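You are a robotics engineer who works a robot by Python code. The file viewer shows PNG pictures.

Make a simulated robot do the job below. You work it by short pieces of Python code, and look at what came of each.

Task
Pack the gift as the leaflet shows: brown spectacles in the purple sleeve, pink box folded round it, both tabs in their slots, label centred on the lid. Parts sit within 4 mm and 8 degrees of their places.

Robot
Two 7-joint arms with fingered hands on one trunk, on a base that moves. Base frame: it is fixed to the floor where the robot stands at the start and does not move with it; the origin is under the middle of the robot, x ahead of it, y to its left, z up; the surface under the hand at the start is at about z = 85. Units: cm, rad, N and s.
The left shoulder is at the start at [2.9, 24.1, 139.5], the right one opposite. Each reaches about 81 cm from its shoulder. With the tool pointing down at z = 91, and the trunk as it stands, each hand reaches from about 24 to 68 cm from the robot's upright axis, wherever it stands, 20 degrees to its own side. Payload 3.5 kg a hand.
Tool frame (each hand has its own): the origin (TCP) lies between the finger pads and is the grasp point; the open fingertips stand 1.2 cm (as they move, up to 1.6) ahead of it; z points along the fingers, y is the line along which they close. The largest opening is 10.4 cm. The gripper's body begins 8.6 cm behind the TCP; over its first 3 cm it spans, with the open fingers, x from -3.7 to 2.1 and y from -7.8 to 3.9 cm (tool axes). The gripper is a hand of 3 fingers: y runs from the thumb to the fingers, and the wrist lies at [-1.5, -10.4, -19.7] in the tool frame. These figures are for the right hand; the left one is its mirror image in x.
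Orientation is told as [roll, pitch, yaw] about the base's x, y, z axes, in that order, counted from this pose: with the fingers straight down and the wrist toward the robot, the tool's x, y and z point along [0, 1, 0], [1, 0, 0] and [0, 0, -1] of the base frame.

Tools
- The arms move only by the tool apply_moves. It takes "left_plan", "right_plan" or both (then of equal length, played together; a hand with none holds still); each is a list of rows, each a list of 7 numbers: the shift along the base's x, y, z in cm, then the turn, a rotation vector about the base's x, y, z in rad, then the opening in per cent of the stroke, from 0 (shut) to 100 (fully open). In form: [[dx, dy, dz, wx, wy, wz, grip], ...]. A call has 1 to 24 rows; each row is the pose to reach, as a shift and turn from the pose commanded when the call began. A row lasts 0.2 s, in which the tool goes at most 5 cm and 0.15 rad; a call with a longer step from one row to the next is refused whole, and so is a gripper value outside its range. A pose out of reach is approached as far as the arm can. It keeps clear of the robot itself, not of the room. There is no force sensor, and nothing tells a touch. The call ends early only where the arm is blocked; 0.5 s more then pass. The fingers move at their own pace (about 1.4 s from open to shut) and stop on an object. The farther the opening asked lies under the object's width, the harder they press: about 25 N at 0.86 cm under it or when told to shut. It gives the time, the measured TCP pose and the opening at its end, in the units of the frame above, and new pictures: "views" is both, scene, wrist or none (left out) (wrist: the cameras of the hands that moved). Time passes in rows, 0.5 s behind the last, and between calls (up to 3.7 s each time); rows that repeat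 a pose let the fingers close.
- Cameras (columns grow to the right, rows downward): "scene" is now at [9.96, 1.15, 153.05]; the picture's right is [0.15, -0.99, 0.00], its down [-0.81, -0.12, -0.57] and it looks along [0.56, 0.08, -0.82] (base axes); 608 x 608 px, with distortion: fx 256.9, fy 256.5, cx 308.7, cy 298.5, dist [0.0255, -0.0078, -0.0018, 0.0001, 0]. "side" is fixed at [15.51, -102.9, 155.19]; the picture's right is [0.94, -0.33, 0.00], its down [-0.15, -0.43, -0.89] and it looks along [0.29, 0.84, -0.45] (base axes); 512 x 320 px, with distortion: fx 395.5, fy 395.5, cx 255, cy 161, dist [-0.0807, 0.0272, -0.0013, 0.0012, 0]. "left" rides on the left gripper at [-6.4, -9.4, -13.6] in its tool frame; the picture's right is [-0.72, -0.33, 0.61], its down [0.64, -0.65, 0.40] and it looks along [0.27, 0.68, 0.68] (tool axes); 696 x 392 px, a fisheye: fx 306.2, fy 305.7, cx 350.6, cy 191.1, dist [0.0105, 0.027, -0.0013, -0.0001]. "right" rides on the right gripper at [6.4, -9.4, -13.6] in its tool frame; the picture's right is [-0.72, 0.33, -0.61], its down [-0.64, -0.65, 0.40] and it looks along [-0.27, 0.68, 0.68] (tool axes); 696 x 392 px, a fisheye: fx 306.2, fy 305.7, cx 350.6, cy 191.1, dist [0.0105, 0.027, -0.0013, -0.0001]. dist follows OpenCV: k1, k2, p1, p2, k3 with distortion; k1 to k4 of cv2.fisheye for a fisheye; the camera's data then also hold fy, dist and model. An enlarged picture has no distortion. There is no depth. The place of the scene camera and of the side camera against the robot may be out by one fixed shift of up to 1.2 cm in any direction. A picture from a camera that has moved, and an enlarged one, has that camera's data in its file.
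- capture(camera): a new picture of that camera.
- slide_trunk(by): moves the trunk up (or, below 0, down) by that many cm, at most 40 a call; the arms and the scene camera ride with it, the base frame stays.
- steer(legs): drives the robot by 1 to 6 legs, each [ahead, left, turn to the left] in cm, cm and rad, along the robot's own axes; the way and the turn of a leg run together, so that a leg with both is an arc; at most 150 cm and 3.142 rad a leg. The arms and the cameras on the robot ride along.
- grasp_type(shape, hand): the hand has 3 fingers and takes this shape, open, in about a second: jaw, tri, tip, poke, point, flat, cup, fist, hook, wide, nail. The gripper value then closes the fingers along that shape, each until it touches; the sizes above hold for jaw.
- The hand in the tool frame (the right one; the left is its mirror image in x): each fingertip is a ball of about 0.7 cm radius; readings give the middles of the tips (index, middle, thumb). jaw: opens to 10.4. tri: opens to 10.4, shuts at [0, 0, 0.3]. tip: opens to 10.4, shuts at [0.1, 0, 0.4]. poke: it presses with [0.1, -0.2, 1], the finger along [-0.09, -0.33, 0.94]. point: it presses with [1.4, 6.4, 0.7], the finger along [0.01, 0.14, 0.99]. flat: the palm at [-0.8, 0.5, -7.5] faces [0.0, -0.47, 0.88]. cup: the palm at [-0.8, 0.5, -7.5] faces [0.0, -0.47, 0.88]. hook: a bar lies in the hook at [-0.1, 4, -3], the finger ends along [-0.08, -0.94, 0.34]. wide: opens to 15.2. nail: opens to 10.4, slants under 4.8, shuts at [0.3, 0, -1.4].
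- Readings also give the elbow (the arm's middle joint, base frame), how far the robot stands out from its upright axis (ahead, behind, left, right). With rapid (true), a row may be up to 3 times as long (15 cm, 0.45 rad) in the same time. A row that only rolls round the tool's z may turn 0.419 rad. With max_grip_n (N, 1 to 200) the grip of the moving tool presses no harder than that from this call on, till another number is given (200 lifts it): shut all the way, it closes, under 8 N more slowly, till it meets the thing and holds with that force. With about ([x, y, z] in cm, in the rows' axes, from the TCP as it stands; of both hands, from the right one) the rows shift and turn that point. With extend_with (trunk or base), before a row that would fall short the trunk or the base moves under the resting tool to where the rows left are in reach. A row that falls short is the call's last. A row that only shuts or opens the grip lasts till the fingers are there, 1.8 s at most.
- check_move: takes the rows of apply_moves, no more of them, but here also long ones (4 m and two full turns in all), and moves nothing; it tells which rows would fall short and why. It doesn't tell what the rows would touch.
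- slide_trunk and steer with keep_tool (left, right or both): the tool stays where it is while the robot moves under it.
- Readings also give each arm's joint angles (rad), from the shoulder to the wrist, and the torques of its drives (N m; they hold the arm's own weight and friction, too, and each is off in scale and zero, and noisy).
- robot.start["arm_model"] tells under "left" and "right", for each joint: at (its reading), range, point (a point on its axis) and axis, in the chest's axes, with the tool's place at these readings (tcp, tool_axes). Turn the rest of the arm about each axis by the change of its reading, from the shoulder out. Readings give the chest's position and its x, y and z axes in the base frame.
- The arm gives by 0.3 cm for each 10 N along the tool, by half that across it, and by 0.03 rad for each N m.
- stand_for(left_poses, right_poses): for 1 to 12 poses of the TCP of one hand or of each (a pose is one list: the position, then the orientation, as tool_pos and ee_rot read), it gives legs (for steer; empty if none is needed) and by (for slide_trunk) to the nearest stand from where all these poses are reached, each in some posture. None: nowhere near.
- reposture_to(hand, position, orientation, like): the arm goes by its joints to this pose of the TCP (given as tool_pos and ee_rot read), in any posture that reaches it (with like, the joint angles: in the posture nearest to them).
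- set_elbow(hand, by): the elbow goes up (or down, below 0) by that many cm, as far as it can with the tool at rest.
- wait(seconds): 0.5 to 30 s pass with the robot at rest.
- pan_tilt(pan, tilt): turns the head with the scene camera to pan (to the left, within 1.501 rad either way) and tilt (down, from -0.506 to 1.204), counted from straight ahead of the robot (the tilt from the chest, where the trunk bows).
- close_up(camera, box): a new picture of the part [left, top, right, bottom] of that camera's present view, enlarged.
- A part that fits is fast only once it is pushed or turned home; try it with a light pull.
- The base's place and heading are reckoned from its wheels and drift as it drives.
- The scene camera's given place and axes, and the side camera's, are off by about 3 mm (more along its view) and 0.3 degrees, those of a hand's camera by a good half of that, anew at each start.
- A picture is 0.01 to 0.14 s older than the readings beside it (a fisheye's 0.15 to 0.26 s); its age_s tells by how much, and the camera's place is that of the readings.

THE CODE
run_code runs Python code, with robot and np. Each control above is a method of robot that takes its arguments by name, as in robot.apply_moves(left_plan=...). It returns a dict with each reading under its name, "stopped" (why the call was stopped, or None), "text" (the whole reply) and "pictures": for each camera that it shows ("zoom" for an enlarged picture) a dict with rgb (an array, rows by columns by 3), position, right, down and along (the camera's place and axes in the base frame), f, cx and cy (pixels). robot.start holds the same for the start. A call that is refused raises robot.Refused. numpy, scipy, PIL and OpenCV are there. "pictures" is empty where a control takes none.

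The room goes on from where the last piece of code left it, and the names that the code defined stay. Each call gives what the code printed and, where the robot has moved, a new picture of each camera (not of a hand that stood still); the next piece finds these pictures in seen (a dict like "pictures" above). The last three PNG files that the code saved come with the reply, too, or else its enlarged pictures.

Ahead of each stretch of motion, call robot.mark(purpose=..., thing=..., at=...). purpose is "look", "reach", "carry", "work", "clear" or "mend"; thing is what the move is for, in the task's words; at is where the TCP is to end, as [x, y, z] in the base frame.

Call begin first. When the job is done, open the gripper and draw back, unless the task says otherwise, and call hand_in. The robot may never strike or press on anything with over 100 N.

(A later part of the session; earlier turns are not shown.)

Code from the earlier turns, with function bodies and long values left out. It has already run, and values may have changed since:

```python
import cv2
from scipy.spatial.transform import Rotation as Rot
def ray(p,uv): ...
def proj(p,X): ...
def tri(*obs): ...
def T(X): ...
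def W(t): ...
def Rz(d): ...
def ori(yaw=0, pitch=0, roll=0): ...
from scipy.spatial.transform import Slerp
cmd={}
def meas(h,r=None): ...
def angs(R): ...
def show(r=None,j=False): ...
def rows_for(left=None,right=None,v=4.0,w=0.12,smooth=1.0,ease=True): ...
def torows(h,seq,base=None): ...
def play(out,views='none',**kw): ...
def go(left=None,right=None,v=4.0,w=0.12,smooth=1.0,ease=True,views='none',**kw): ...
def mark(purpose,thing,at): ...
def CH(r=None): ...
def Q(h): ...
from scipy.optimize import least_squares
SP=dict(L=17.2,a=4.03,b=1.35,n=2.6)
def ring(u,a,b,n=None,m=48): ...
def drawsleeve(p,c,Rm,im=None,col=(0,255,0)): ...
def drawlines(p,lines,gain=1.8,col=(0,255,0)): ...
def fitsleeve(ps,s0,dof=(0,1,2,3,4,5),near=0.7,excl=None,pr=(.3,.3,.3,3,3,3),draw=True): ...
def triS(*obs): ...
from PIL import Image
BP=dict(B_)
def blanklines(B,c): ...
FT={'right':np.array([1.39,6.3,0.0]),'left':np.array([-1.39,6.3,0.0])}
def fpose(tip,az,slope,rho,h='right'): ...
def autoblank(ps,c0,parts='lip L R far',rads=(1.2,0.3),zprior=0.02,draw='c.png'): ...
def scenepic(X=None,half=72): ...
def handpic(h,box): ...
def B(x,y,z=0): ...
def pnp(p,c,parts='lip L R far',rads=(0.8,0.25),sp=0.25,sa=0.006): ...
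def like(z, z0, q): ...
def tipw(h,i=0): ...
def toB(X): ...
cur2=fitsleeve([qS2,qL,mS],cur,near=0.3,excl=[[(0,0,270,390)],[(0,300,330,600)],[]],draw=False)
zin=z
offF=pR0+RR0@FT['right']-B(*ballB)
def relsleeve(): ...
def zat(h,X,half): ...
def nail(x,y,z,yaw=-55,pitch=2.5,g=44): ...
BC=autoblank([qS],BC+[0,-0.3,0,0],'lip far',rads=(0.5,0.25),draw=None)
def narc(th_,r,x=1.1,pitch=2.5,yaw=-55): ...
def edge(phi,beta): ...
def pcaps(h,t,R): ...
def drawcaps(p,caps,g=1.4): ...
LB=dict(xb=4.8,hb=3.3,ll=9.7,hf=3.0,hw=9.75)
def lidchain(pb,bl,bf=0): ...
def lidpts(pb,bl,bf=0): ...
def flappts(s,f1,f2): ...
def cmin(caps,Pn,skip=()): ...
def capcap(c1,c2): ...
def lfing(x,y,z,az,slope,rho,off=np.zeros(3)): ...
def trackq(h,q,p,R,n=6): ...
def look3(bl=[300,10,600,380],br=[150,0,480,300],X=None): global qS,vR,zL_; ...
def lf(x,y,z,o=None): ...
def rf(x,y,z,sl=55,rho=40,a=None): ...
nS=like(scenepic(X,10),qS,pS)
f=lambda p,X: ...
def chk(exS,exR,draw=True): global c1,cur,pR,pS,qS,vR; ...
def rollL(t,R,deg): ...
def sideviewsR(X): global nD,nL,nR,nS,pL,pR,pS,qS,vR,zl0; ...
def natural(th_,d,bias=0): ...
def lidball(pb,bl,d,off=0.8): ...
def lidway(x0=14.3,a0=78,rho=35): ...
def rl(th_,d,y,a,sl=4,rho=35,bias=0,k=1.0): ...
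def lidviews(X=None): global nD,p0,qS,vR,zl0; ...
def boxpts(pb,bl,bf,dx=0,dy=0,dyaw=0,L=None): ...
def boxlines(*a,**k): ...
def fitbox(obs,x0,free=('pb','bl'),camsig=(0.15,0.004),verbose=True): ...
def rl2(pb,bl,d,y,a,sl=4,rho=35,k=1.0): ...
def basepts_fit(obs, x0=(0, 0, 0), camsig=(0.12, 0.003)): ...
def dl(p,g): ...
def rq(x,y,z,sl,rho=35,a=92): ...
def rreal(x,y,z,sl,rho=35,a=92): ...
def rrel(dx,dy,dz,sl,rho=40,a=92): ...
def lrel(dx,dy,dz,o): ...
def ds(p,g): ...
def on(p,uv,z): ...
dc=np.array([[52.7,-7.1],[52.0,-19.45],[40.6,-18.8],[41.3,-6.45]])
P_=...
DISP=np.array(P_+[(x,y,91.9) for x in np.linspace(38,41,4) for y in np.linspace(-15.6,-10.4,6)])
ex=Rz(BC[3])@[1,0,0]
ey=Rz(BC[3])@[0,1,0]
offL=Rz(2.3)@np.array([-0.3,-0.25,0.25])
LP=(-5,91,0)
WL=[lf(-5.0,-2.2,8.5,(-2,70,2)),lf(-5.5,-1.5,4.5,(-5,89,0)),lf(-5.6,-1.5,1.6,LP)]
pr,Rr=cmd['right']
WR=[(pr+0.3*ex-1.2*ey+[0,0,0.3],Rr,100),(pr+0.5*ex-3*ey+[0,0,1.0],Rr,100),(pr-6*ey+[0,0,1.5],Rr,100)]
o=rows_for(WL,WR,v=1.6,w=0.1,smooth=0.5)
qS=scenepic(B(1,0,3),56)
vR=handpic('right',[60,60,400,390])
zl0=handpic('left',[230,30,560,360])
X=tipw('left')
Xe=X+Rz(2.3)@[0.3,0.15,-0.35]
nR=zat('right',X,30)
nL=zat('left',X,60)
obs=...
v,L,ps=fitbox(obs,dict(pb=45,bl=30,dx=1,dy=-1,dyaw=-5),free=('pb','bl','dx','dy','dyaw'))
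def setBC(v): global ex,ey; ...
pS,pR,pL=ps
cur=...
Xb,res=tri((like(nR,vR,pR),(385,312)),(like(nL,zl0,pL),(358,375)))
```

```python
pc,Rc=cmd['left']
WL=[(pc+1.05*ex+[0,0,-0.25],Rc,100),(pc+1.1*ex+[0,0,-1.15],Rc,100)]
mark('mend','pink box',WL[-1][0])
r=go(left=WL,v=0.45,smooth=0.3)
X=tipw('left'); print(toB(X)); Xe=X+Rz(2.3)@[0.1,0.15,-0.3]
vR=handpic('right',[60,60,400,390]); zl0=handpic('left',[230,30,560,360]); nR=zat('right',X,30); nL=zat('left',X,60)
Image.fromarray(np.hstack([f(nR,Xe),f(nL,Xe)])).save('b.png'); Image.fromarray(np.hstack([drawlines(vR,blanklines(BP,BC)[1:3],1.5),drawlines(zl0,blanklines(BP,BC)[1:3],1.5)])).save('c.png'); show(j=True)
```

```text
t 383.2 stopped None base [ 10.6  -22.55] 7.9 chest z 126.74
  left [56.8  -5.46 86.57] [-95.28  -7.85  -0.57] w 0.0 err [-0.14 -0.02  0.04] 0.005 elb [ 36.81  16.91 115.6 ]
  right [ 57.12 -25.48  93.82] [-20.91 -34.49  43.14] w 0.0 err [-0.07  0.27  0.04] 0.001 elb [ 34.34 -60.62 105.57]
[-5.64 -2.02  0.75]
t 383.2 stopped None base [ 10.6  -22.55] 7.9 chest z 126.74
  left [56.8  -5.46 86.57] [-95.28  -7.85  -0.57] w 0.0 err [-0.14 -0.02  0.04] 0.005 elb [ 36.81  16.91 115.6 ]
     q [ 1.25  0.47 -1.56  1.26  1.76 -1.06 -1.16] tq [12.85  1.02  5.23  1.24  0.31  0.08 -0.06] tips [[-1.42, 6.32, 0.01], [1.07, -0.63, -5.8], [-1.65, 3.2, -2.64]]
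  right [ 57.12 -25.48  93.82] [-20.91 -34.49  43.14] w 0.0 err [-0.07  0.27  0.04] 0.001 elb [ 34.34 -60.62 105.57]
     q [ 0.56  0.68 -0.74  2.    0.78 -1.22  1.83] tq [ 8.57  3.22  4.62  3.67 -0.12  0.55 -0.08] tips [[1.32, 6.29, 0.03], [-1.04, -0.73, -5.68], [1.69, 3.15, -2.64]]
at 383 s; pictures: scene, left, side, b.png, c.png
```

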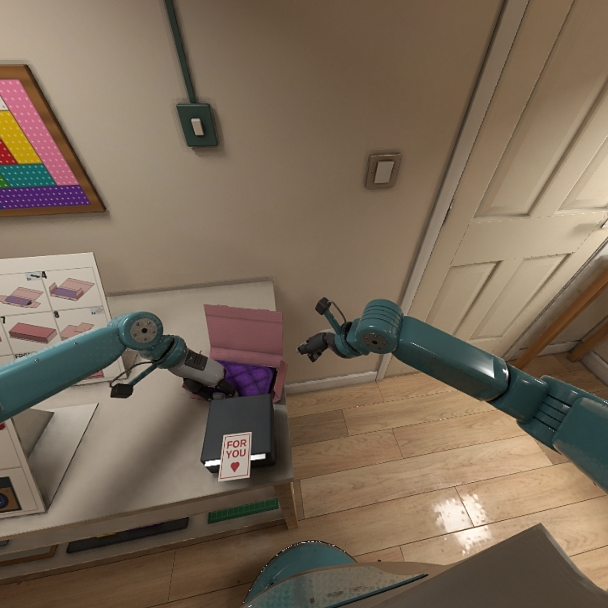

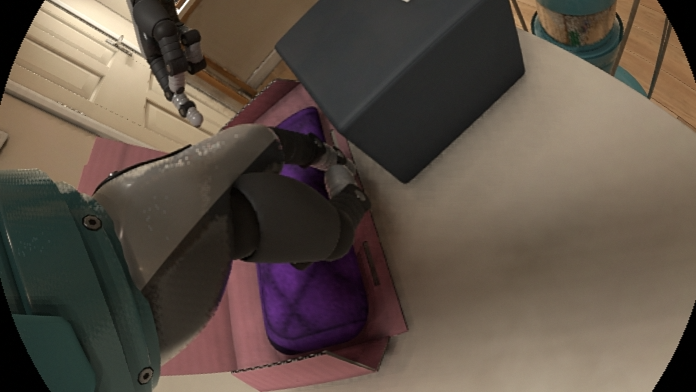

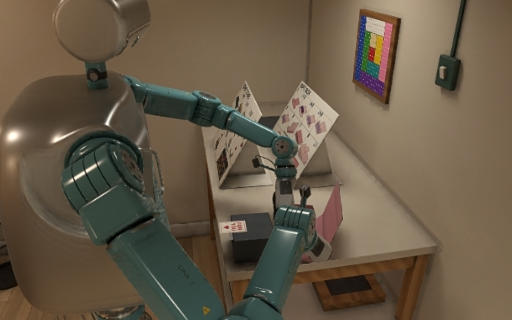

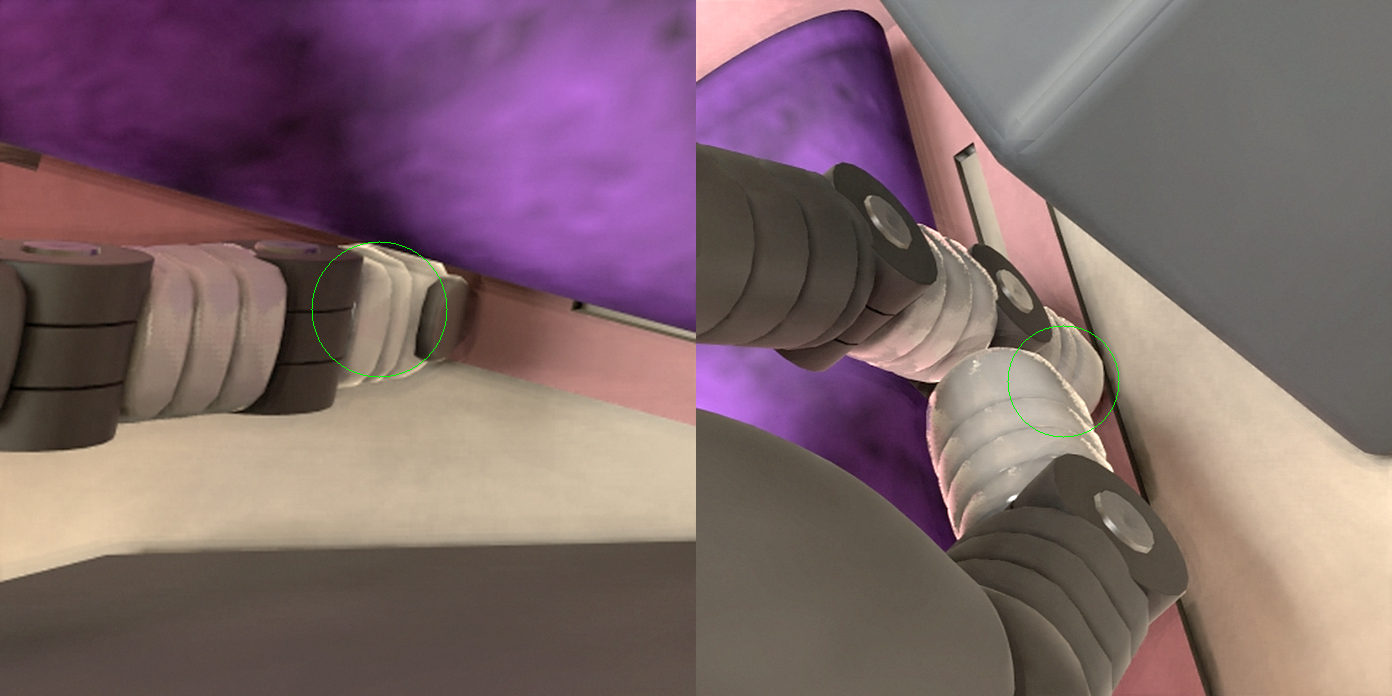

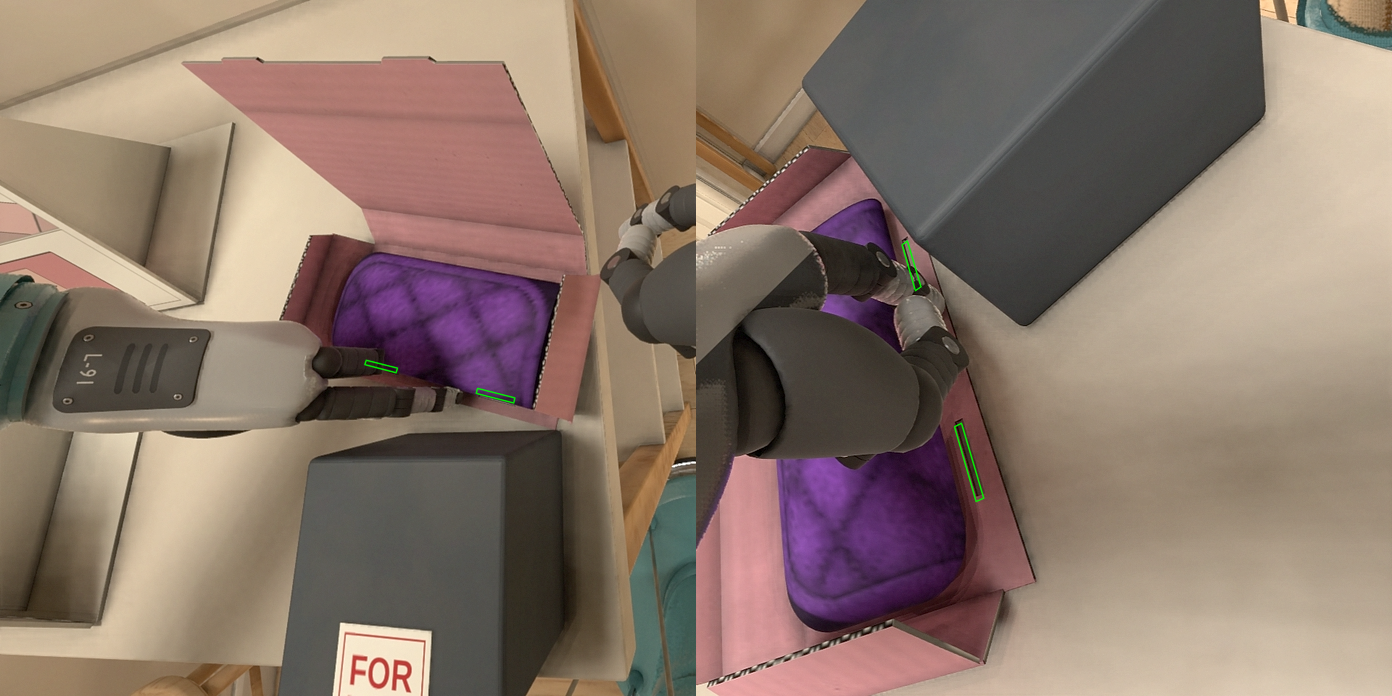

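```python
pc,Rc=cmd['left']; pin0=pc+[0,0,-0.3]; dv=np.array([4.3,-1.0,0])
mark('mend','pink box',pin0+dv)
r=go(left=[(pin0,Rc,100),(pin0+0.3*dv,Rc,100)],v=0.4,smooth=0)
vR=handpic('right',[60,60,400,390]); zl0=handpic('left',[230,30,560,360])
B1=BC.copy(); B1[:3]+=0.3*dv
Image.fromarray(np.hstack([drawlines(vR,blanklines(BP,B1)[1:3],1.5),drawlines(zl0,blanklines(BP,B1)[1:3],1.5)])).save('c.png'); show(j=True)
```

```text
t 384.7 stopped None base [ 10.6  -22.55] 7.9 chest z 126.74
  left [58.12 -5.8  86.5 ] [-95.56  -7.22  -0.8 ] w 0.0 err [-0.12 -0.06  0.27] 0.017 elb [ 37.54  15.57 115.48]
  right [ 57.1  -25.48  93.83] [-20.91 -34.49  43.14] w 0.0 err [-0.09  0.27  0.05] 0.001 elb [ 34.34 -60.62 105.57]
t 384.7 stopped None base [ 10.6  -22.55] 7.9 chest z 126.74
  left [58.12 -5.8  86.5 ] [-95.56  -7.22  -0.8 ] w 0.0 err [-0.12 -0.06  0.27] 0.017 elb [ 37.54  15.57 115.48]
     q [ 1.25  0.42 -1.54  1.16  1.79 -1.09 -1.21] tq [13.4   0.41  4.3   0.66 -0.38  0.37  0.01] tips [[-1.42, 6.32, 0.01], [1.07, -0.63, -5.8], [-1.65, 3.2, -2.64]]
  right [ 57.1  -25.48  93.83] [-20.91 -34.49  43.14] w 0.0 err [-0.09  0.27  0.05] 0.001 elb [ 34.34 -60.62 105.57]
     q [ 0.56  0.68 -0.74  2.    0.78 -1.22  1.83] tq [ 8.97  3.1   4.63  3.53 -0.14  0.56 -0.04] tips [[1.32, 6.29, 0.03], [-1.04, -0.73, -5.68], [1.69, 3.15, -2.64]]
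at 385 s; pictures: scene, left, side, c.png
```

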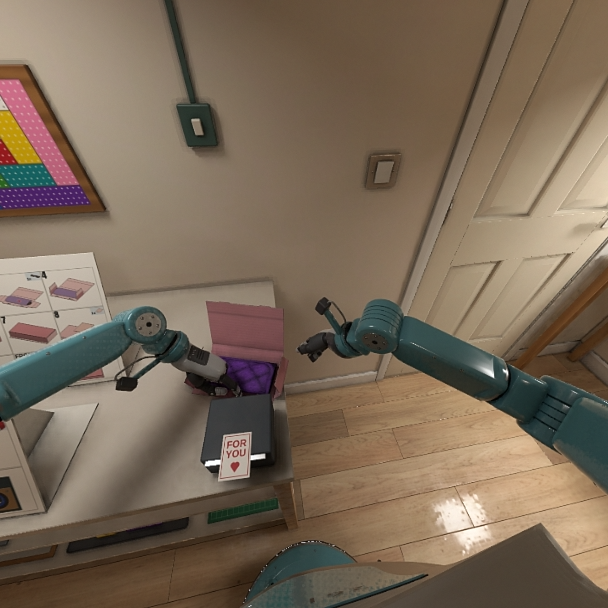

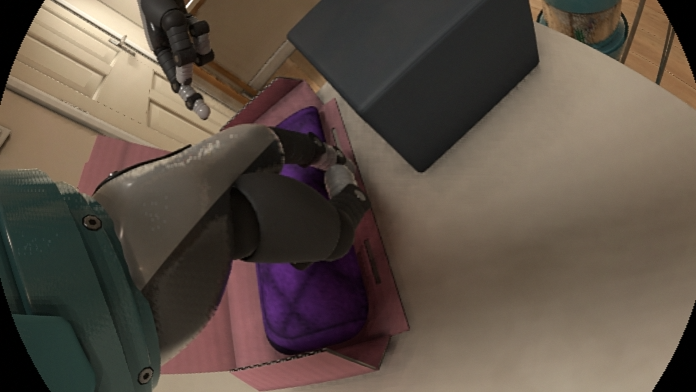

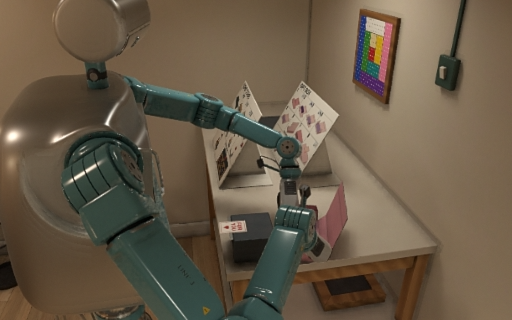

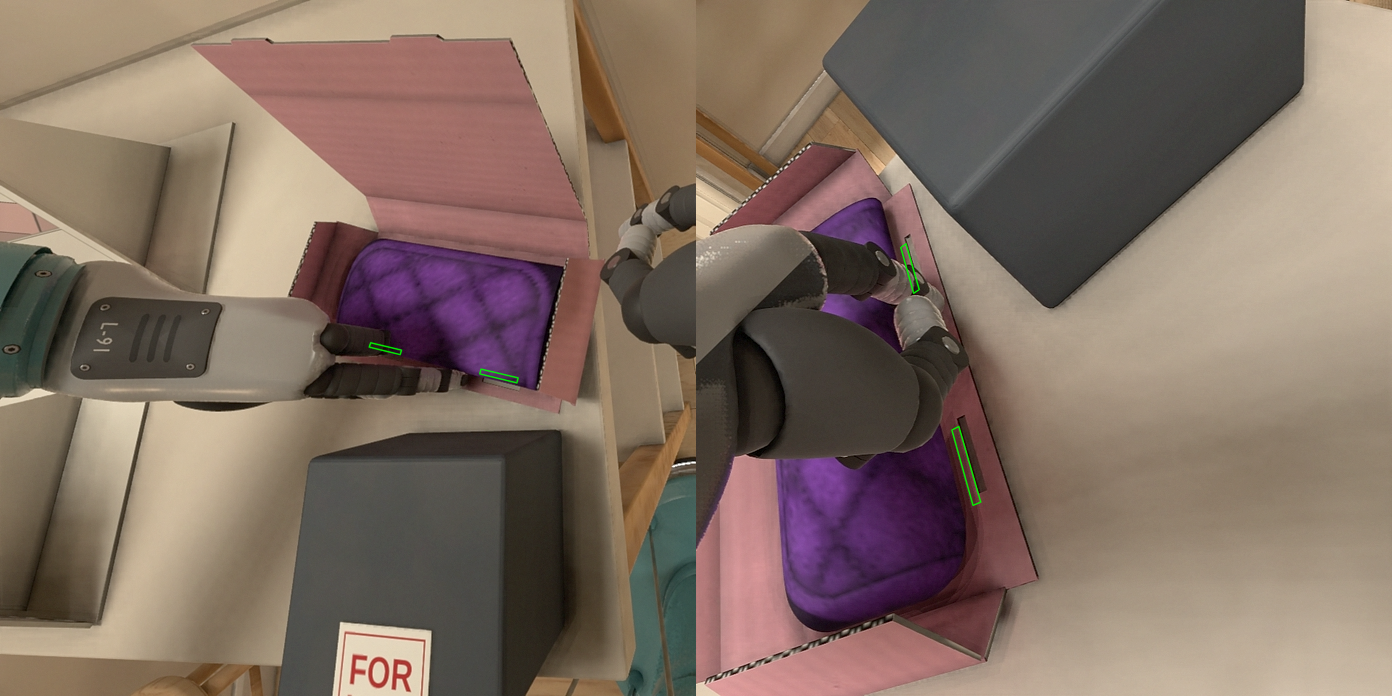

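```python
Bp=BC.copy(); Bp[:3]+=dv*0.95
CAMR=np.array([6.4,-9.4,-13.6])
def lookpose(al,ep,dist,o,c=None,tg=(0,-6.0,0.6)):
    c=BC if c is None else c; a,e=np.radians([al,ep]); X=np.array(tg)+dist*np.array([-np.sin(a)*np.cos(e),-np.cos(a)*np.cos(e),np.sin(e)])
    R=ori(*o); return c[:3]+Rz(c[3])@X-R@CAMR,R,100
TAB=np.array([(x,y,z) for x in np.linspace(38.5,96,58) for y in(-22.2,-20,-17) for z in(85,82,76)])
for al in(43,54):
  for o_ in[(-5,35,0),(-10,30,5)]:
    p,R,_=lookpose(al,14,17,o_,Bp); c=pcaps('right',p,R); q,e,mg,pts,tn=trackq('right',Q('right'),p,R,10)
    d=R.T@(Bp[:3]+Rz(Bp[3])@[0,-6,0.6]-(p+R@CAMR)); d/=np.linalg.norm(d); a_=np.arccos(d@[-0.27,0.68,0.68]); uv=np.array([d@[-0.72,0.33,-0.61],d@[-0.64,-0.65,0.40]]); uv=uv/np.linalg.norm(uv)*306*a_+[350,191]
    print(al,o_,'cam',(p+R@CAMR).round(1),'tip',(p+R@FT['right']).round(1),q,'%.2f %.2f turn %.0f'%(e,mg,tn),pts[5].round(0),pts[3].round(0),*cmin(c,DISP),*cmin(c,TAB),uv.round())
wl=lookpose(44,14,17,(-5,35,0),Bp)
o=rows_for(None,[wl],v=2.5,w=0.12); print([(float(cmin(pcaps('right',*a[:2]),TAB)[0]),float(cmin(pcaps('right',*a[:2]),flappts(-1,48,76)+dv)[0]),float(cmin(pcaps('right',*a[:2]),DISP)[0])) for a in o['right']])
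print(robot.check_move(right_plan=torows('right',[wl]))['text'])
```

```text
43 (-5, 35, 0) cam [ 48.7 -26.1  89.7] tip [ 69.  -33.   87.7] [ 0.53  0.59 -1.27  1.71 -0.69 -1.26  1.74] 0.00 0.74 turn 82 [ 44. -34.  94.] [ 33. -58. 103.] 4.0 cam 3.9 cam [131.  43.]
43 (-10, 30, 5) cam [ 48.7 -26.1  89.7] tip [ 68.5 -33.5  85.6] [ 0.5   0.58 -1.23  1.7  -0.62 -1.24  1.78] 0.00 0.77 turn 75 [ 44. -34.  94.] [ 33. -58. 103.] 3.9 cam 4.0 cam [132.  33.]
54 (-5, 35, 0) cam [ 47.4 -23.2  89.7] tip [ 67.7 -30.1  87.7] [ 0.56  0.52 -1.33  1.7  -0.69 -1.34  1.73] 0.00 0.66 turn 82 [ 42. -31.  94.] [ 34. -56. 103.] 1.2 cam 2.8 cam [178.  75.]
54 (-10, 30, 5) cam [ 47.4 -23.2  89.7] tip [ 67.2 -30.6  85.6] [ 0.52  0.52 -1.29  1.7  -0.63 -1.31  1.78] 0.00 0.69 turn 75 [ 42. -31.  94.] [ 33. -56. 102.] 1.1 cam 2.8 cam [183.  60.]
[(6.9, 3.8, 10.3), (7.1, 4.0, 10.5), (7.4, 4.3, 10.8), (7.8, 4.5, 10.9), (8.2, 4.8, 10.8), (8.5, 5.2, 10.7), (8.8, 5.6, 10.7), (9.0, 5.9, 9.7), (8.8, 6.3, 7.9), (8.7, 6.4, 6.1), (8.4, 6.3, 4.6), (6.1, 6.3, 3.5), (4.6, 6.3, 3.6), (3.7, 6.4, 3.8)]
every row is in reach
right fingertips at the last pose, as now bent (base frame): [[62.7, -43.0, 87.6], [53.4, -43.0, 88.2], [58.8, -41.6, 87.9]]
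at 385 s; pictures: scene, side
```

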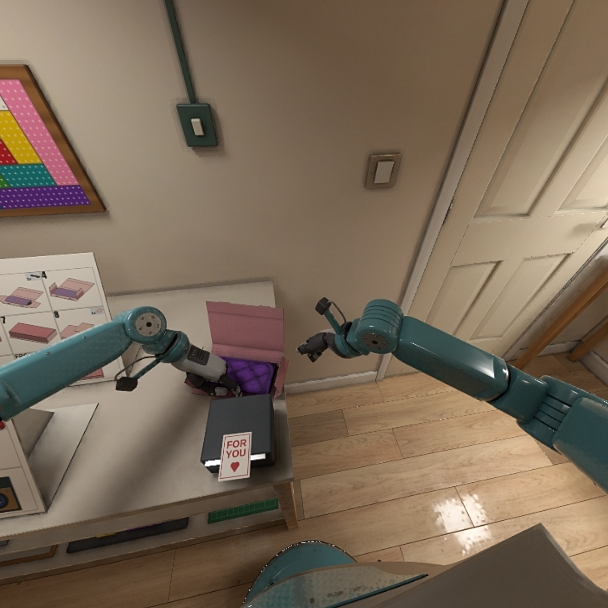

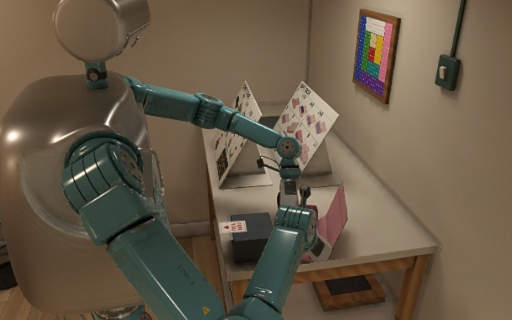

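```python
wl=lookpose(45,14,17,(-2,35,0),Bp)
mark('look','spectacles in the sleeve',wl[0])
r=go(left=[(pin0+dv,Rc,100)],right=[wl],v=2.5,w=0.11)
BC[:]=Bp; ex=Rz(BC[3])@[1,0,0]; ey=Rz(BC[3])@[0,1,0]
qS=scenepic(B(1,0,3),56); zl0=handpic('left',[230,30,560,360])
def avg(h,X,half,n=6):
    Z=[zat(h,X,half) for _ in range(n)]; z=dict(Z[0]); z['raw']=np.mean([q['rgb'].astype(float) for q in Z],0); z['rgb']=z['raw'].astype(np.uint8); return z
def gam(z,g=3.0,e=0.6): return np.clip(255*(z['raw']/255*g)**e,0,255).astype(np.uint8)
m1=avg('right',B(-1,-8,1.2),42)
Image.fromarray(gam(m1,2.2)).save('a.png'); Image.fromarray(drawlines(qS,blanklines(BP,BC)[1:3]+boxlines(46,29,0),1.5)).save('b.png'); Image.fromarray(drawlines(zl0,blanklines(BP,BC)[1:3]+boxlines(46,29,0),1.5)).save('c.png')
```

```text
t 388.5 stopped None base [ 10.6  -22.55] 7.9 chest z 126.74
  left [61.05 -6.43 86.54] [-95.62  -7.1   -0.86] w 0.0 err [-0.2   0.01  0.31] 0.020 elb [ 39.04  12.16 115.19]
  right [ 63.49 -32.42  83.99] [-2.   35.01  0.17] w 0.0 err [-0.23  0.14  0.07] 0.003 elb [ 33.76 -57.76 102.83]
at 388 s; pictures: scene, right, left, side, a.png, b.png, c.png
```

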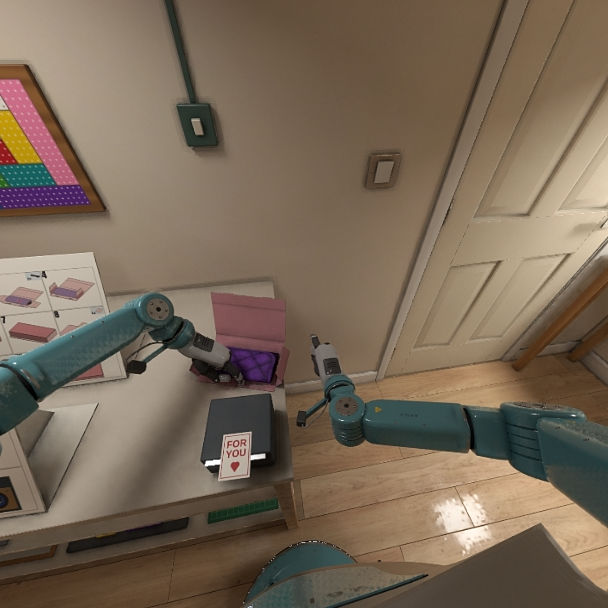

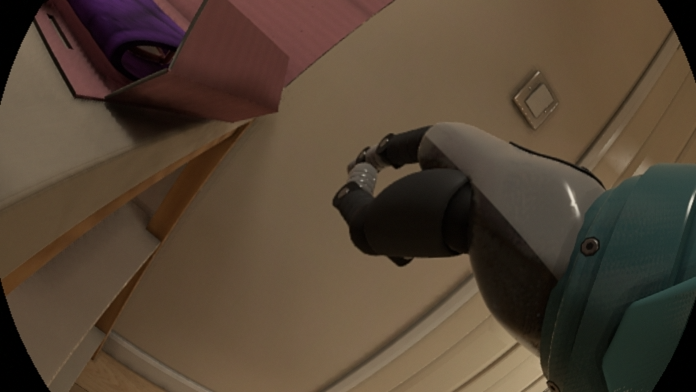

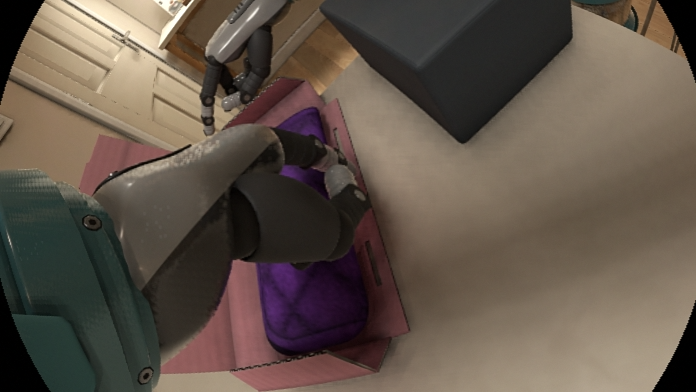

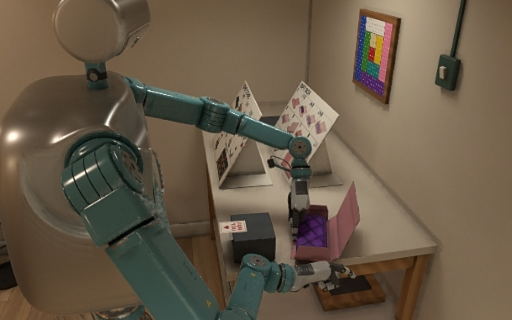

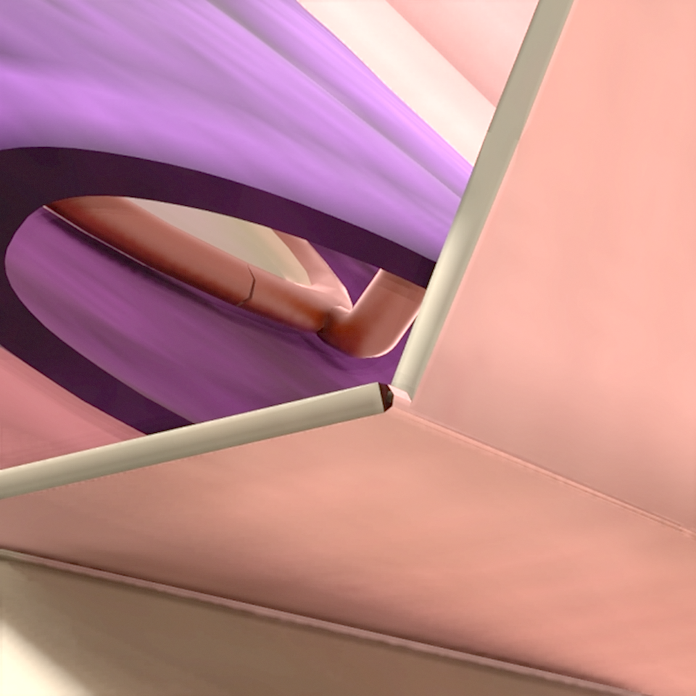

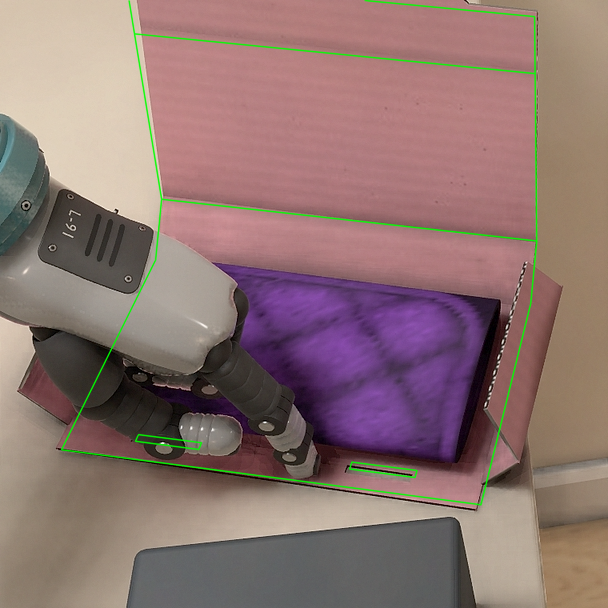

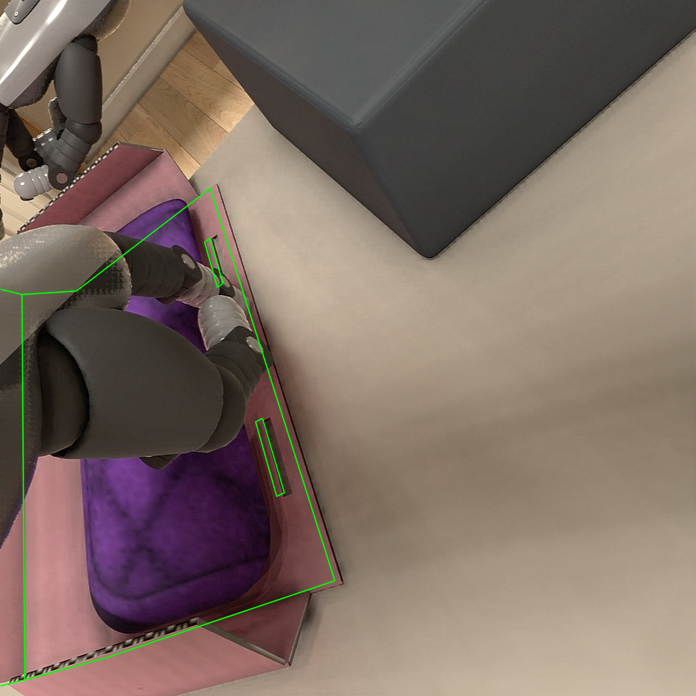

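```python
c1=autoblank([qS,zl0],BC,'lip',draw=None); BC[:]=[c1[0],c1[1],84.96,c1[3]]; ex=Rz(BC[3])@[1,0,0]; ey=Rz(BC[3])@[0,1,0]
pS=pnp(qS,BC,'lip'); pL=pnp(zl0,BC,'lip')
cur=fitsleeve([pS,pL],(B(-0.3,-8.55,1.19),Rz(BC[3]-91)),dof=(0,1,5),near=0.6,excl=[[(0,225,255,500),(200,350,330,480)],[(0,220,275,475),(60,612,220,696)]],draw=False); relsleeve()
m2=avg('right',B(-3.2,-8.5,1.2),60)
Image.fromarray(gam(m2,2.2)).save('a.png')
zi=dict(zin); zi['raw']=zin['rgb'].astype(float); Image.fromarray(gam(zi,4.0,0.6)).save('b.png')
Image.fromarray(drawsleeve(dict(m2,rgb=gam(m2,2.2)),*cur)).save('c.png')
```

```text
blank [ 64.8  -12.2   84.97 -18.5 ] n [24, 16] med res 0.25 mm
pnp n 24 shift [ 0.08  0.05 -0.13] rot deg [-0.03  0.02 -0.04] med 0.09 mm
pnp n 23 shift [ 0.21 -0.07  0.  ] rot deg [ 0.04 -0.13 -0.06] med 0.11 mm
sleeve centre [ 64.75 -11.75  86.15] mouth [ 61.87 -20.23  86.15] yaw -108.7 elev 0.0 roll 0.0 res 0.70 mm [108, 76]
sleeve rel [-0.19  0.41  1.19] yaw -0.2
at 388 s; pictures: a.png, b.png, c.png
```

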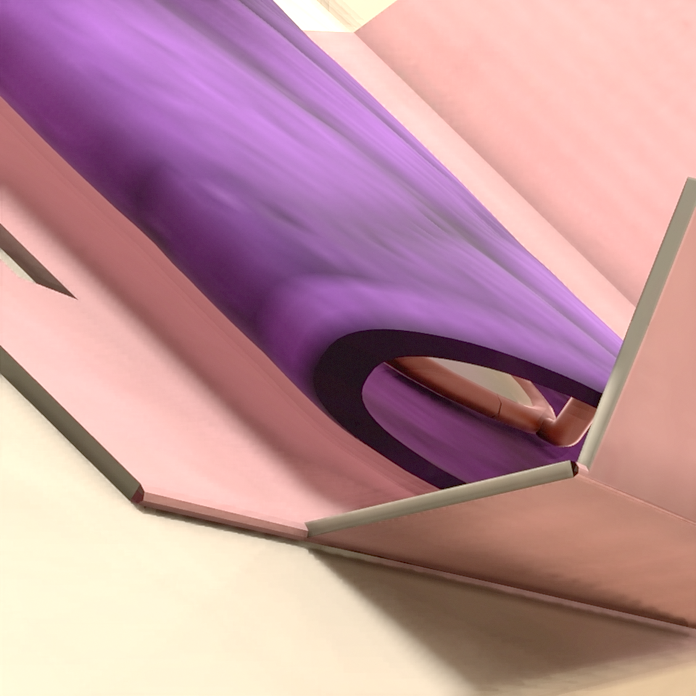

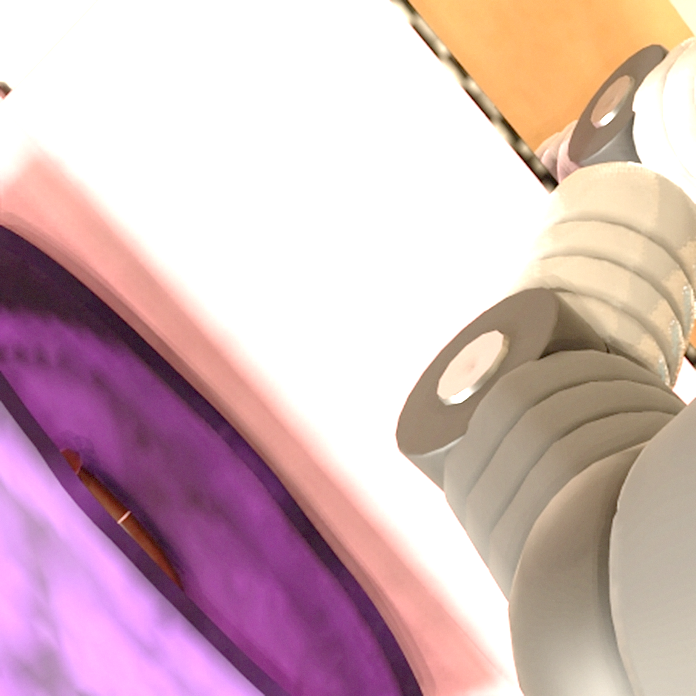

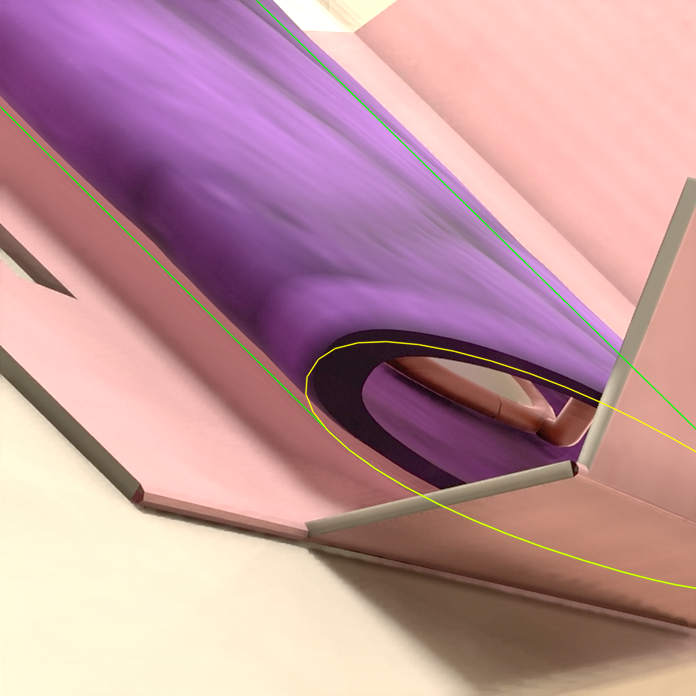

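```python
g_=gam(m2,2.2); mk=((g_[...,0]<78)&(g_[...,1]<48)&(g_[...,2]<92)).astype(np.uint8); mk=cv2.morphologyEx(mk,cv2.MORPH_OPEN,np.ones((3,3),np.uint8))
n_,lab=cv2.connectedComponents(mk); mk=(lab==lab[400,335]).astype(np.uint8); cn=max(cv2.findContours(mk,cv2.RETR_EXTERNAL,cv2.CHAIN_APPROX_NONE)[0],key=len)[:,0].astype(float)
O2=np.array([(313,385),(316,367),(326,350),(345,337),(370,330),(400,330),(440,335),(480,345),(520,359),(560,378),(594,394),(318,402),(335,420),(360,441),(390,462),(420,479),(436,487)],float)
I2=np.array([(362,397),(365,380),(376,365),(395,357),(420,356),(450,359),(480,366),(520,378),(560,393),(590,406),(366,411),(380,428),(405,448),(435,468),(458,480)],float)
snap=lambda P:np.array([cn[np.argmin(np.linalg.norm(cn-p,axis=1))] for p in P]); print(np.abs(snap(O2)-O2).max(),np.abs(snap(I2)-I2).max()); O2=snap(O2); I2=snap(I2)
O1=np.array([(2,228),(60,265),(120,315),(200,395),(280,480),(350,560),(400,635),(420,690),(2,407),(60,482),(100,528),(180,610),(260,692)],float)
I1=np.array([(150,385),(220,452),(290,530),(350,612),(395,690),(2,375),(60,450),(120,522),(185,592),(240,645),(292,693)],float)
def ringres(p,sp,uv,a,b,n):
    o=sp[1].T@(T(p['position'])-sp[0]); V=np.array([sp[1].T@T(ray(p,u_)[0]) for u_ in uv]); X=o+V*(-o[0]/V[:,0])[:,None]
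    g=(np.abs(X[:,1]/a)**n+np.abs(X[:,2]/b)**n)**(1/n); gr=np.hypot(np.abs(X[:,1]/a)**(n-1)/a,np.abs(X[:,2]/b)**(n-1)/b)*g**(1-n); return (g-1)/gr
def spo(s0,u): return (s0[0]+s0[1]@u[:3],s0[1]@Rot.from_rotvec(u[3:6]).as_matrix())
s1=(cur2[0],cur2[1])
def F(u):
    a,b,n,ai,bi,ni=u[12:]; A,B_=spo(s1,u[:6]),spo(cur,u[6:12])
    return np.r_[ringres(zin,A,O1,a,b,n)/0.03,ringres(zin,A,I1,ai,bi,ni)/0.03,ringres(m2,B_,O2,a,b,n)/0.015,ringres(m2,B_,I2,ai,bi,ni)/0.015,u[0:3]/0.3,u[3:6]/0.03,u[6:9]/0.25,u[9:12]/[0.03,0.01,0.012],(a-SP['a']+0.03)/0.05,(b-SP['b'])/0.1]
s=least_squares(F,np.r_[np.zeros(12),4.2,1.15,2.3,3.6,0.9,2.2]); print(s.x.round(3),np.abs(s.fun).mean())
A,B_=spo(s1,s.x[:6]),spo(cur,s.x[6:12])
def sray(p,sp,uv): return sp[1].T@(T(p['position'])-sp[0]),sp[1].T@T(ray(p,np.array(uv,float))[0])
for nm,p,sp,uvs in(('old',zin,A,[(124,518),(70,460)]),('new',m1,B_,[(251,285),(355,335)])):
    for uv in uvs:
        o,v_=sray(p,sp,uv); print(nm,uv,[(o+v_*(zh-o[2])/v_[2]).round(2) for zh in(-0.8,-0.7,-0.6,-0.5)])
print('seam',triS(sray(zin,A,(124,518)),sray(m1,B_,(251,285))))
ims=[]
for p,sp,im in((zin,A,gam(zi,3.0)),(m2,B_,gam(m2,2.2))):
    for (a,b,n) in(s.x[12:15],s.x[15:]): cv2.polylines(im,[np.round(proj(p,W(ring(0,a,b,n,120)@sp[1].T+sp[0]))*8).astype(np.int32)],True,(0,255,0),1,cv2.LINE_AA,3)
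    ims.append(im)
Image.fromarray(np.hstack(ims)).save('a.png')
```

```text
10.0 2.0
[-0.08  0.09  0.15 -0.03 -0.03 -0.    0.07 -0.17  0.24  0.02 -0.    0.01  4.19  1.09  2.3   3.7   0.83  2.65] 0.9018202809884519
old (124, 518) [array([-2.81,  0.02, -0.8 ]), array([-2.63,  0.04, -0.7 ]), array([-2.45,  0.06, -0.6 ]), array([-2.27,  0.08, -0.5 ])]
old (70, 460) [array([-2.82,  1.04, -0.8 ]), array([-2.65,  1.05, -0.7 ]), array([-2.47,  1.06, -0.6 ]), array([-2.29,  1.07, -0.5 ])]
new (251, 285) [array([-3.11,  0.56, -0.8 ]), array([-2.83,  0.29, -0.7 ]), array([-2.55,  0.02, -0.6 ]), array([-2.26, -0.25, -0.5 ])]
new (355, 335) [array([-3.03,  1.55, -0.8 ]), array([-2.75,  1.26, -0.7 ]), array([-2.47,  0.97, -0.6 ]), array([-2.19,  0.67, -0.5 ])]
seam (array([-2.56,  0.05, -0.63]), [np.float64(0.024939416416492263), np.float64(0.024939416416493318)])
at 388 s; pictures: a.png
```

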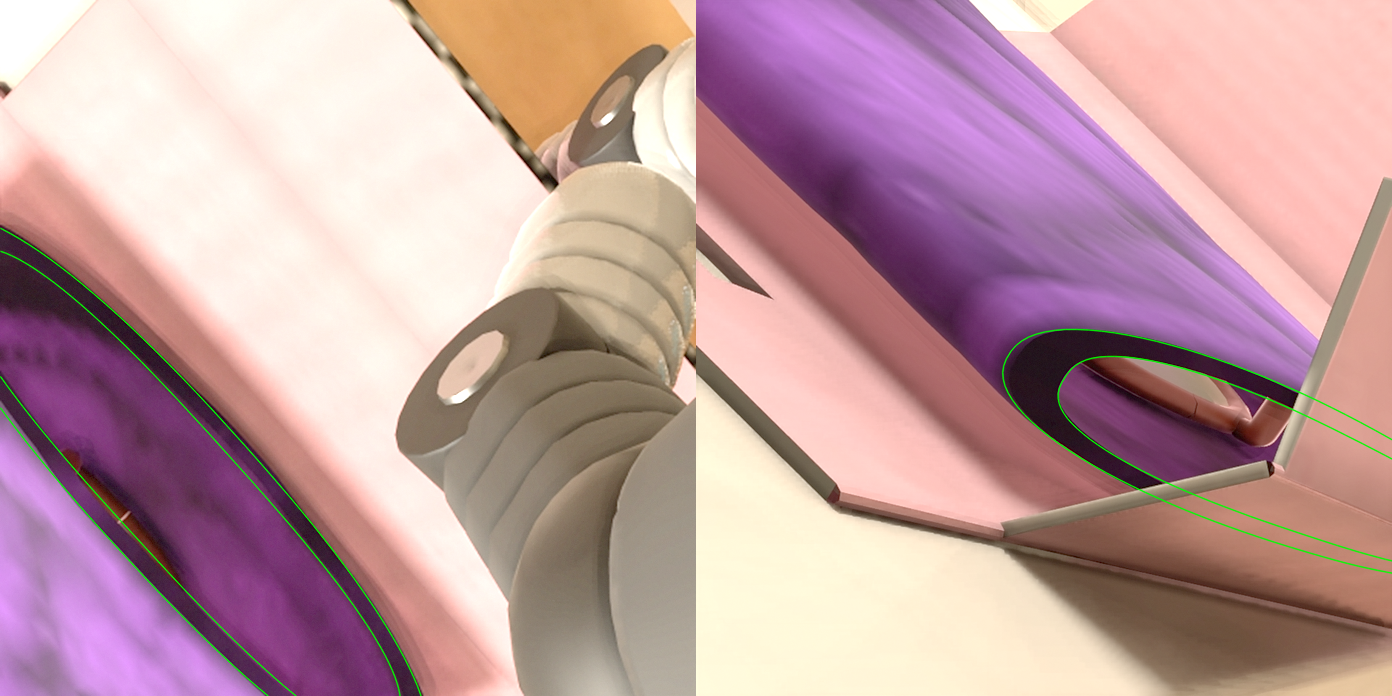

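```python
cp,ca=CH()
def rm(x,y,z,o,off=None): return fpose(B(x,y,z)+(offF if off is None else off),*o)+(100,)
cl=pcaps('left',*meas('left'))
for o_ in[(-30,72,180),(-20,76,180),(-40,70,180)]:
    q=Q('right')
    for x,y,z in[(0,-15,4.5),(0,-13,2.25),(0,-9.4,2.4),(-5.35,-0.5,0.7)]:
        p,R,_=rm(x,y,z,o_); q,e,mg,pts,tn=trackq('right',q,p,R,8); c=pcaps('right',p,R)
        print(o_,(x,y,z),angs(R).round(),q,'%.2f %.2f turn %.0f'%(e,mg,tn),pts[5].round(0),pts[3].round(0),'disp',*cmin(c,DISP),'flap',*cmin(c,flappts(-1,66,70),skip=('index',)),'lid',*cmin(c,lidpts(46,29)),'L',capcap(c,cl)[0])
```

```text
(-30, 72, 180) (0, -15, 4.5) [ 57.  -8. -19.] [ 1.16  0.84 -1.54  2.06  0.62 -1.07  0.41] 0.00 0.46 turn 70 [ 49. -37. 111.] [ 41. -63. 116.] disp 8.3 index2 flap 6.2 index2 lid 7.9 index L 11.1
(-30, 72, 180) (0, -13, 2.25) [ 57.  -8. -19.] [ 1.13  0.76 -1.55  1.96  0.58 -1.05  0.42] 0.00 0.55 turn 0 [ 50. -35. 109.] [ 42. -61. 115.] disp 7.0 index2 flap 3.2 index2 lid 5.7 index L 8.9
(-30, 72, 180) (0, -9.4, 2.4) [ 57.  -8. -19.] [ 1.15  0.64 -1.55  1.87  0.59 -1.08  0.43] 0.00 0.64 turn 0 [ 51. -31. 109.] [ 44. -58. 114.] disp 6.6 palm flap 1.0 index2 lid 4.7 index L 5.4
(-30, 72, 180) (-5.35, -0.5, 0.7) [ 57.  -8. -19.] [ 1.11  0.32 -1.57  1.69  0.51 -1.18  0.53] 0.00 0.72 turn 0 [ 49. -21. 107.] [ 45. -49. 111.] disp -0.0 th3 flap 2.1 mid2 lid 9.5 index L -1.8
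(-20, 76, 180) (0, -15, 4.5) [ 68.  -8. -15.] [ 1.36  0.87 -1.73  1.95  0.89 -0.82  0.17] 0.00 0.56 turn 79 [ 53. -39. 111.] [ 42. -64. 120.] disp 8.8 index2 flap 6.4 index2 lid 7.9 index L 11.5
(-20, 76, 180) (0, -13, 2.25) [ 68.  -8. -15.] [ 1.31  0.78 -1.73  1.87  0.84 -0.8   0.2 ] 0.00 0.65 turn 0 [ 53. -37. 109.] [ 43. -61. 118.] disp 7.5 index2 flap 3.4 index2 lid 5.7 index L 9.5
(-20, 76, 180) (0, -9.4, 2.4) [ 68.  -8. -15.] [ 1.32  0.67 -1.72  1.78  0.86 -0.82  0.22] 0.00 0.73 turn 0 [ 54. -34. 109.] [ 45. -58. 118.] disp 7.3 index2 flap 1.1 index2 lid 4.7 index L 6.0
(-20, 76, 180) (-5.35, -0.5, 0.7) [ 68.  -8. -15.] [ 1.26  0.37 -1.7   1.63  0.75 -0.92  0.37] 0.00 0.77 turn 0 [ 52. -23. 107.] [ 47. -50. 115.] disp 1.6 th3 flap 1.6 mid2 lid 9.2 mid1 L -2.1
(-40, 70, 180) (0, -15, 4.5) [ 47.  -8. -21.] [ 1.04  0.77 -1.43  2.1   0.47 -1.3   0.57] 0.00 0.41 turn 63 [ 47. -34. 111.] [ 41. -61. 113.] disp 8.0 index2 flap 5.9 index2 lid 7.9 index L 10.5
(-40, 70, 180) (0, -13, 2.25) [ 47.  -8. -21.] [ 1.01  0.69 -1.45  2.    0.43 -1.27  0.57] 0.00 0.51 turn 0 [ 48. -32. 109.] [ 42. -59. 112.] disp 6.6 palm flap 2.9 index2 lid 5.7 index L 8.3
(-40, 70, 180) (0, -9.4, 2.4) [ 47.  -8. -21.] [ 1.04  0.57 -1.44  1.9   0.44 -1.3   0.57] 0.00 0.61 turn 0 [ 49. -29. 109.] [ 43. -56. 111.] disp 5.6 th3 flap 0.8 index2 lid 4.7 index L 4.8
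(-40, 70, 180) (-5.35, -0.5, 0.7) [ 47.  -8. -21.] [ 1.02  0.24 -1.49  1.68  0.36 -1.38  0.65] 0.00 0.63 turn 0 [ 47. -19. 107.] [ 44. -46. 109.] disp -1.1 th3 flap 3.1 mid2 lid 9.5 index L -1.4
at 388 s; pictures: none, as the robot has not moved
```

```python
RO=(-20,76,180)
WR=[rm(0,-15,4.0,RO),rm(0,-13.1,2.3,RO)]
o=rows_for(None,WR,v=2.8,w=0.12,smooth=0.6)
print([(float(cmin(pcaps('right',*a[:2]),TAB)[0]),float(cmin(pcaps('right',*a[:2]),flappts(-1,48,76))[0]),float(cmin(pcaps('right',*a[:2]),DISP)[0])) for a in o['right']])
assert min(min(cmin(pcaps('right',*a[:2]),TAB)[0],cmin(pcaps('right',*a[:2]),DISP)[0]) for a in o['right'])>1.2
pc,Rc=cmd['left']; tl=pc+Rc@FT['left']; wl=rollL(tl+0.08*ex,Rc,6)
n=len(o['right']); sl_=Slerp([0,1],Rot.from_matrix(np.array([Rc,wl[1]])))
o['left']=[(tl+0.08*ex*u-sl_(u).as_matrix()@FT['left'],sl_(u).as_matrix(),100) for u in np.linspace(0,1,n+1)[1:]]
mark('mend','right side wall',rm(0,-9.5,2.4,RO)[0])
r=play(o); r=go(right=[rm(0,-10.0,2.4,RO)],v=0.8)
def wallviews(s):
    global qS,zl0,vR,pS,pL,pR,nS,nL,nR
    qS=scenepic(B(1,0,3),56); zl0=handpic('left',[230,30,560,360]); vR=handpic('right',[130,30,460,360])
    pS=pnp(qS,BC,'lip'); pL=pnp(zl0,BC,'lip'); pR=pnp(vR,BC,'lip')
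    for p,n in zip((pS,pL,pR),'abc'): Image.fromarray(drawlines(p,blanklines(BP,BC)[1:3],1.6)).save(n+'.png')
wallviews(-1); print(toB(tipw('right')))
```

```text
[(4.2, 5.3, 4.1), (5.1, 5.2, 5.0), (6.6, 5.1, 6.4), (7.2, 4.5, 7.7), (6.7, 3.8, 9.1), (6.3, 3.2, 10.3), (6.0, 2.7, 11.6), (5.7, 2.5, 11.8), (5.4, 2.5, 11.4), (5.2, 2.6, 10.8), (5.1, 2.7, 10.1), (5.1, 2.9, 9.4), (4.6, 2.6, 8.6), (3.4, 1.6, 7.9), (2.7, 1.0, 7.6)]
t 393.4 stopped None base [ 10.6  -22.55] 7.9 chest z 126.74
  left [61.26 -6.48 86.57] [-96.14  -8.82  -6.25] w 9.61 err [-0.15  0.02  0.33] 0.010 elb [ 40.36   8.58 115.74]
  right [ 60.19 -28.23  88.48] [ 67.79  -7.56 -14.67] w 9.6 err [-0.08  0.07  0.03] 0.006 elb [ 44.8  -59.09 117.65]
pnp n 26 shift [ 0.07  0.1  -0.18] rot deg [ 0.02  0.06 -0.  ] med 0.12 mm
pnp n 25 shift [ 0.07  0.12 -0.04] rot deg [ 0.11 -0.04 -0.02] med 0.07 mm
pnp n 17 shift [-0.11  0.01 -0.04] rot deg [ 0.01  0.06 -0.08] med 0.06 mm
[ -0.32 -10.43   2.28]
at 393 s; pictures: scene, right, left, side, a.png, b.png, c.png
```

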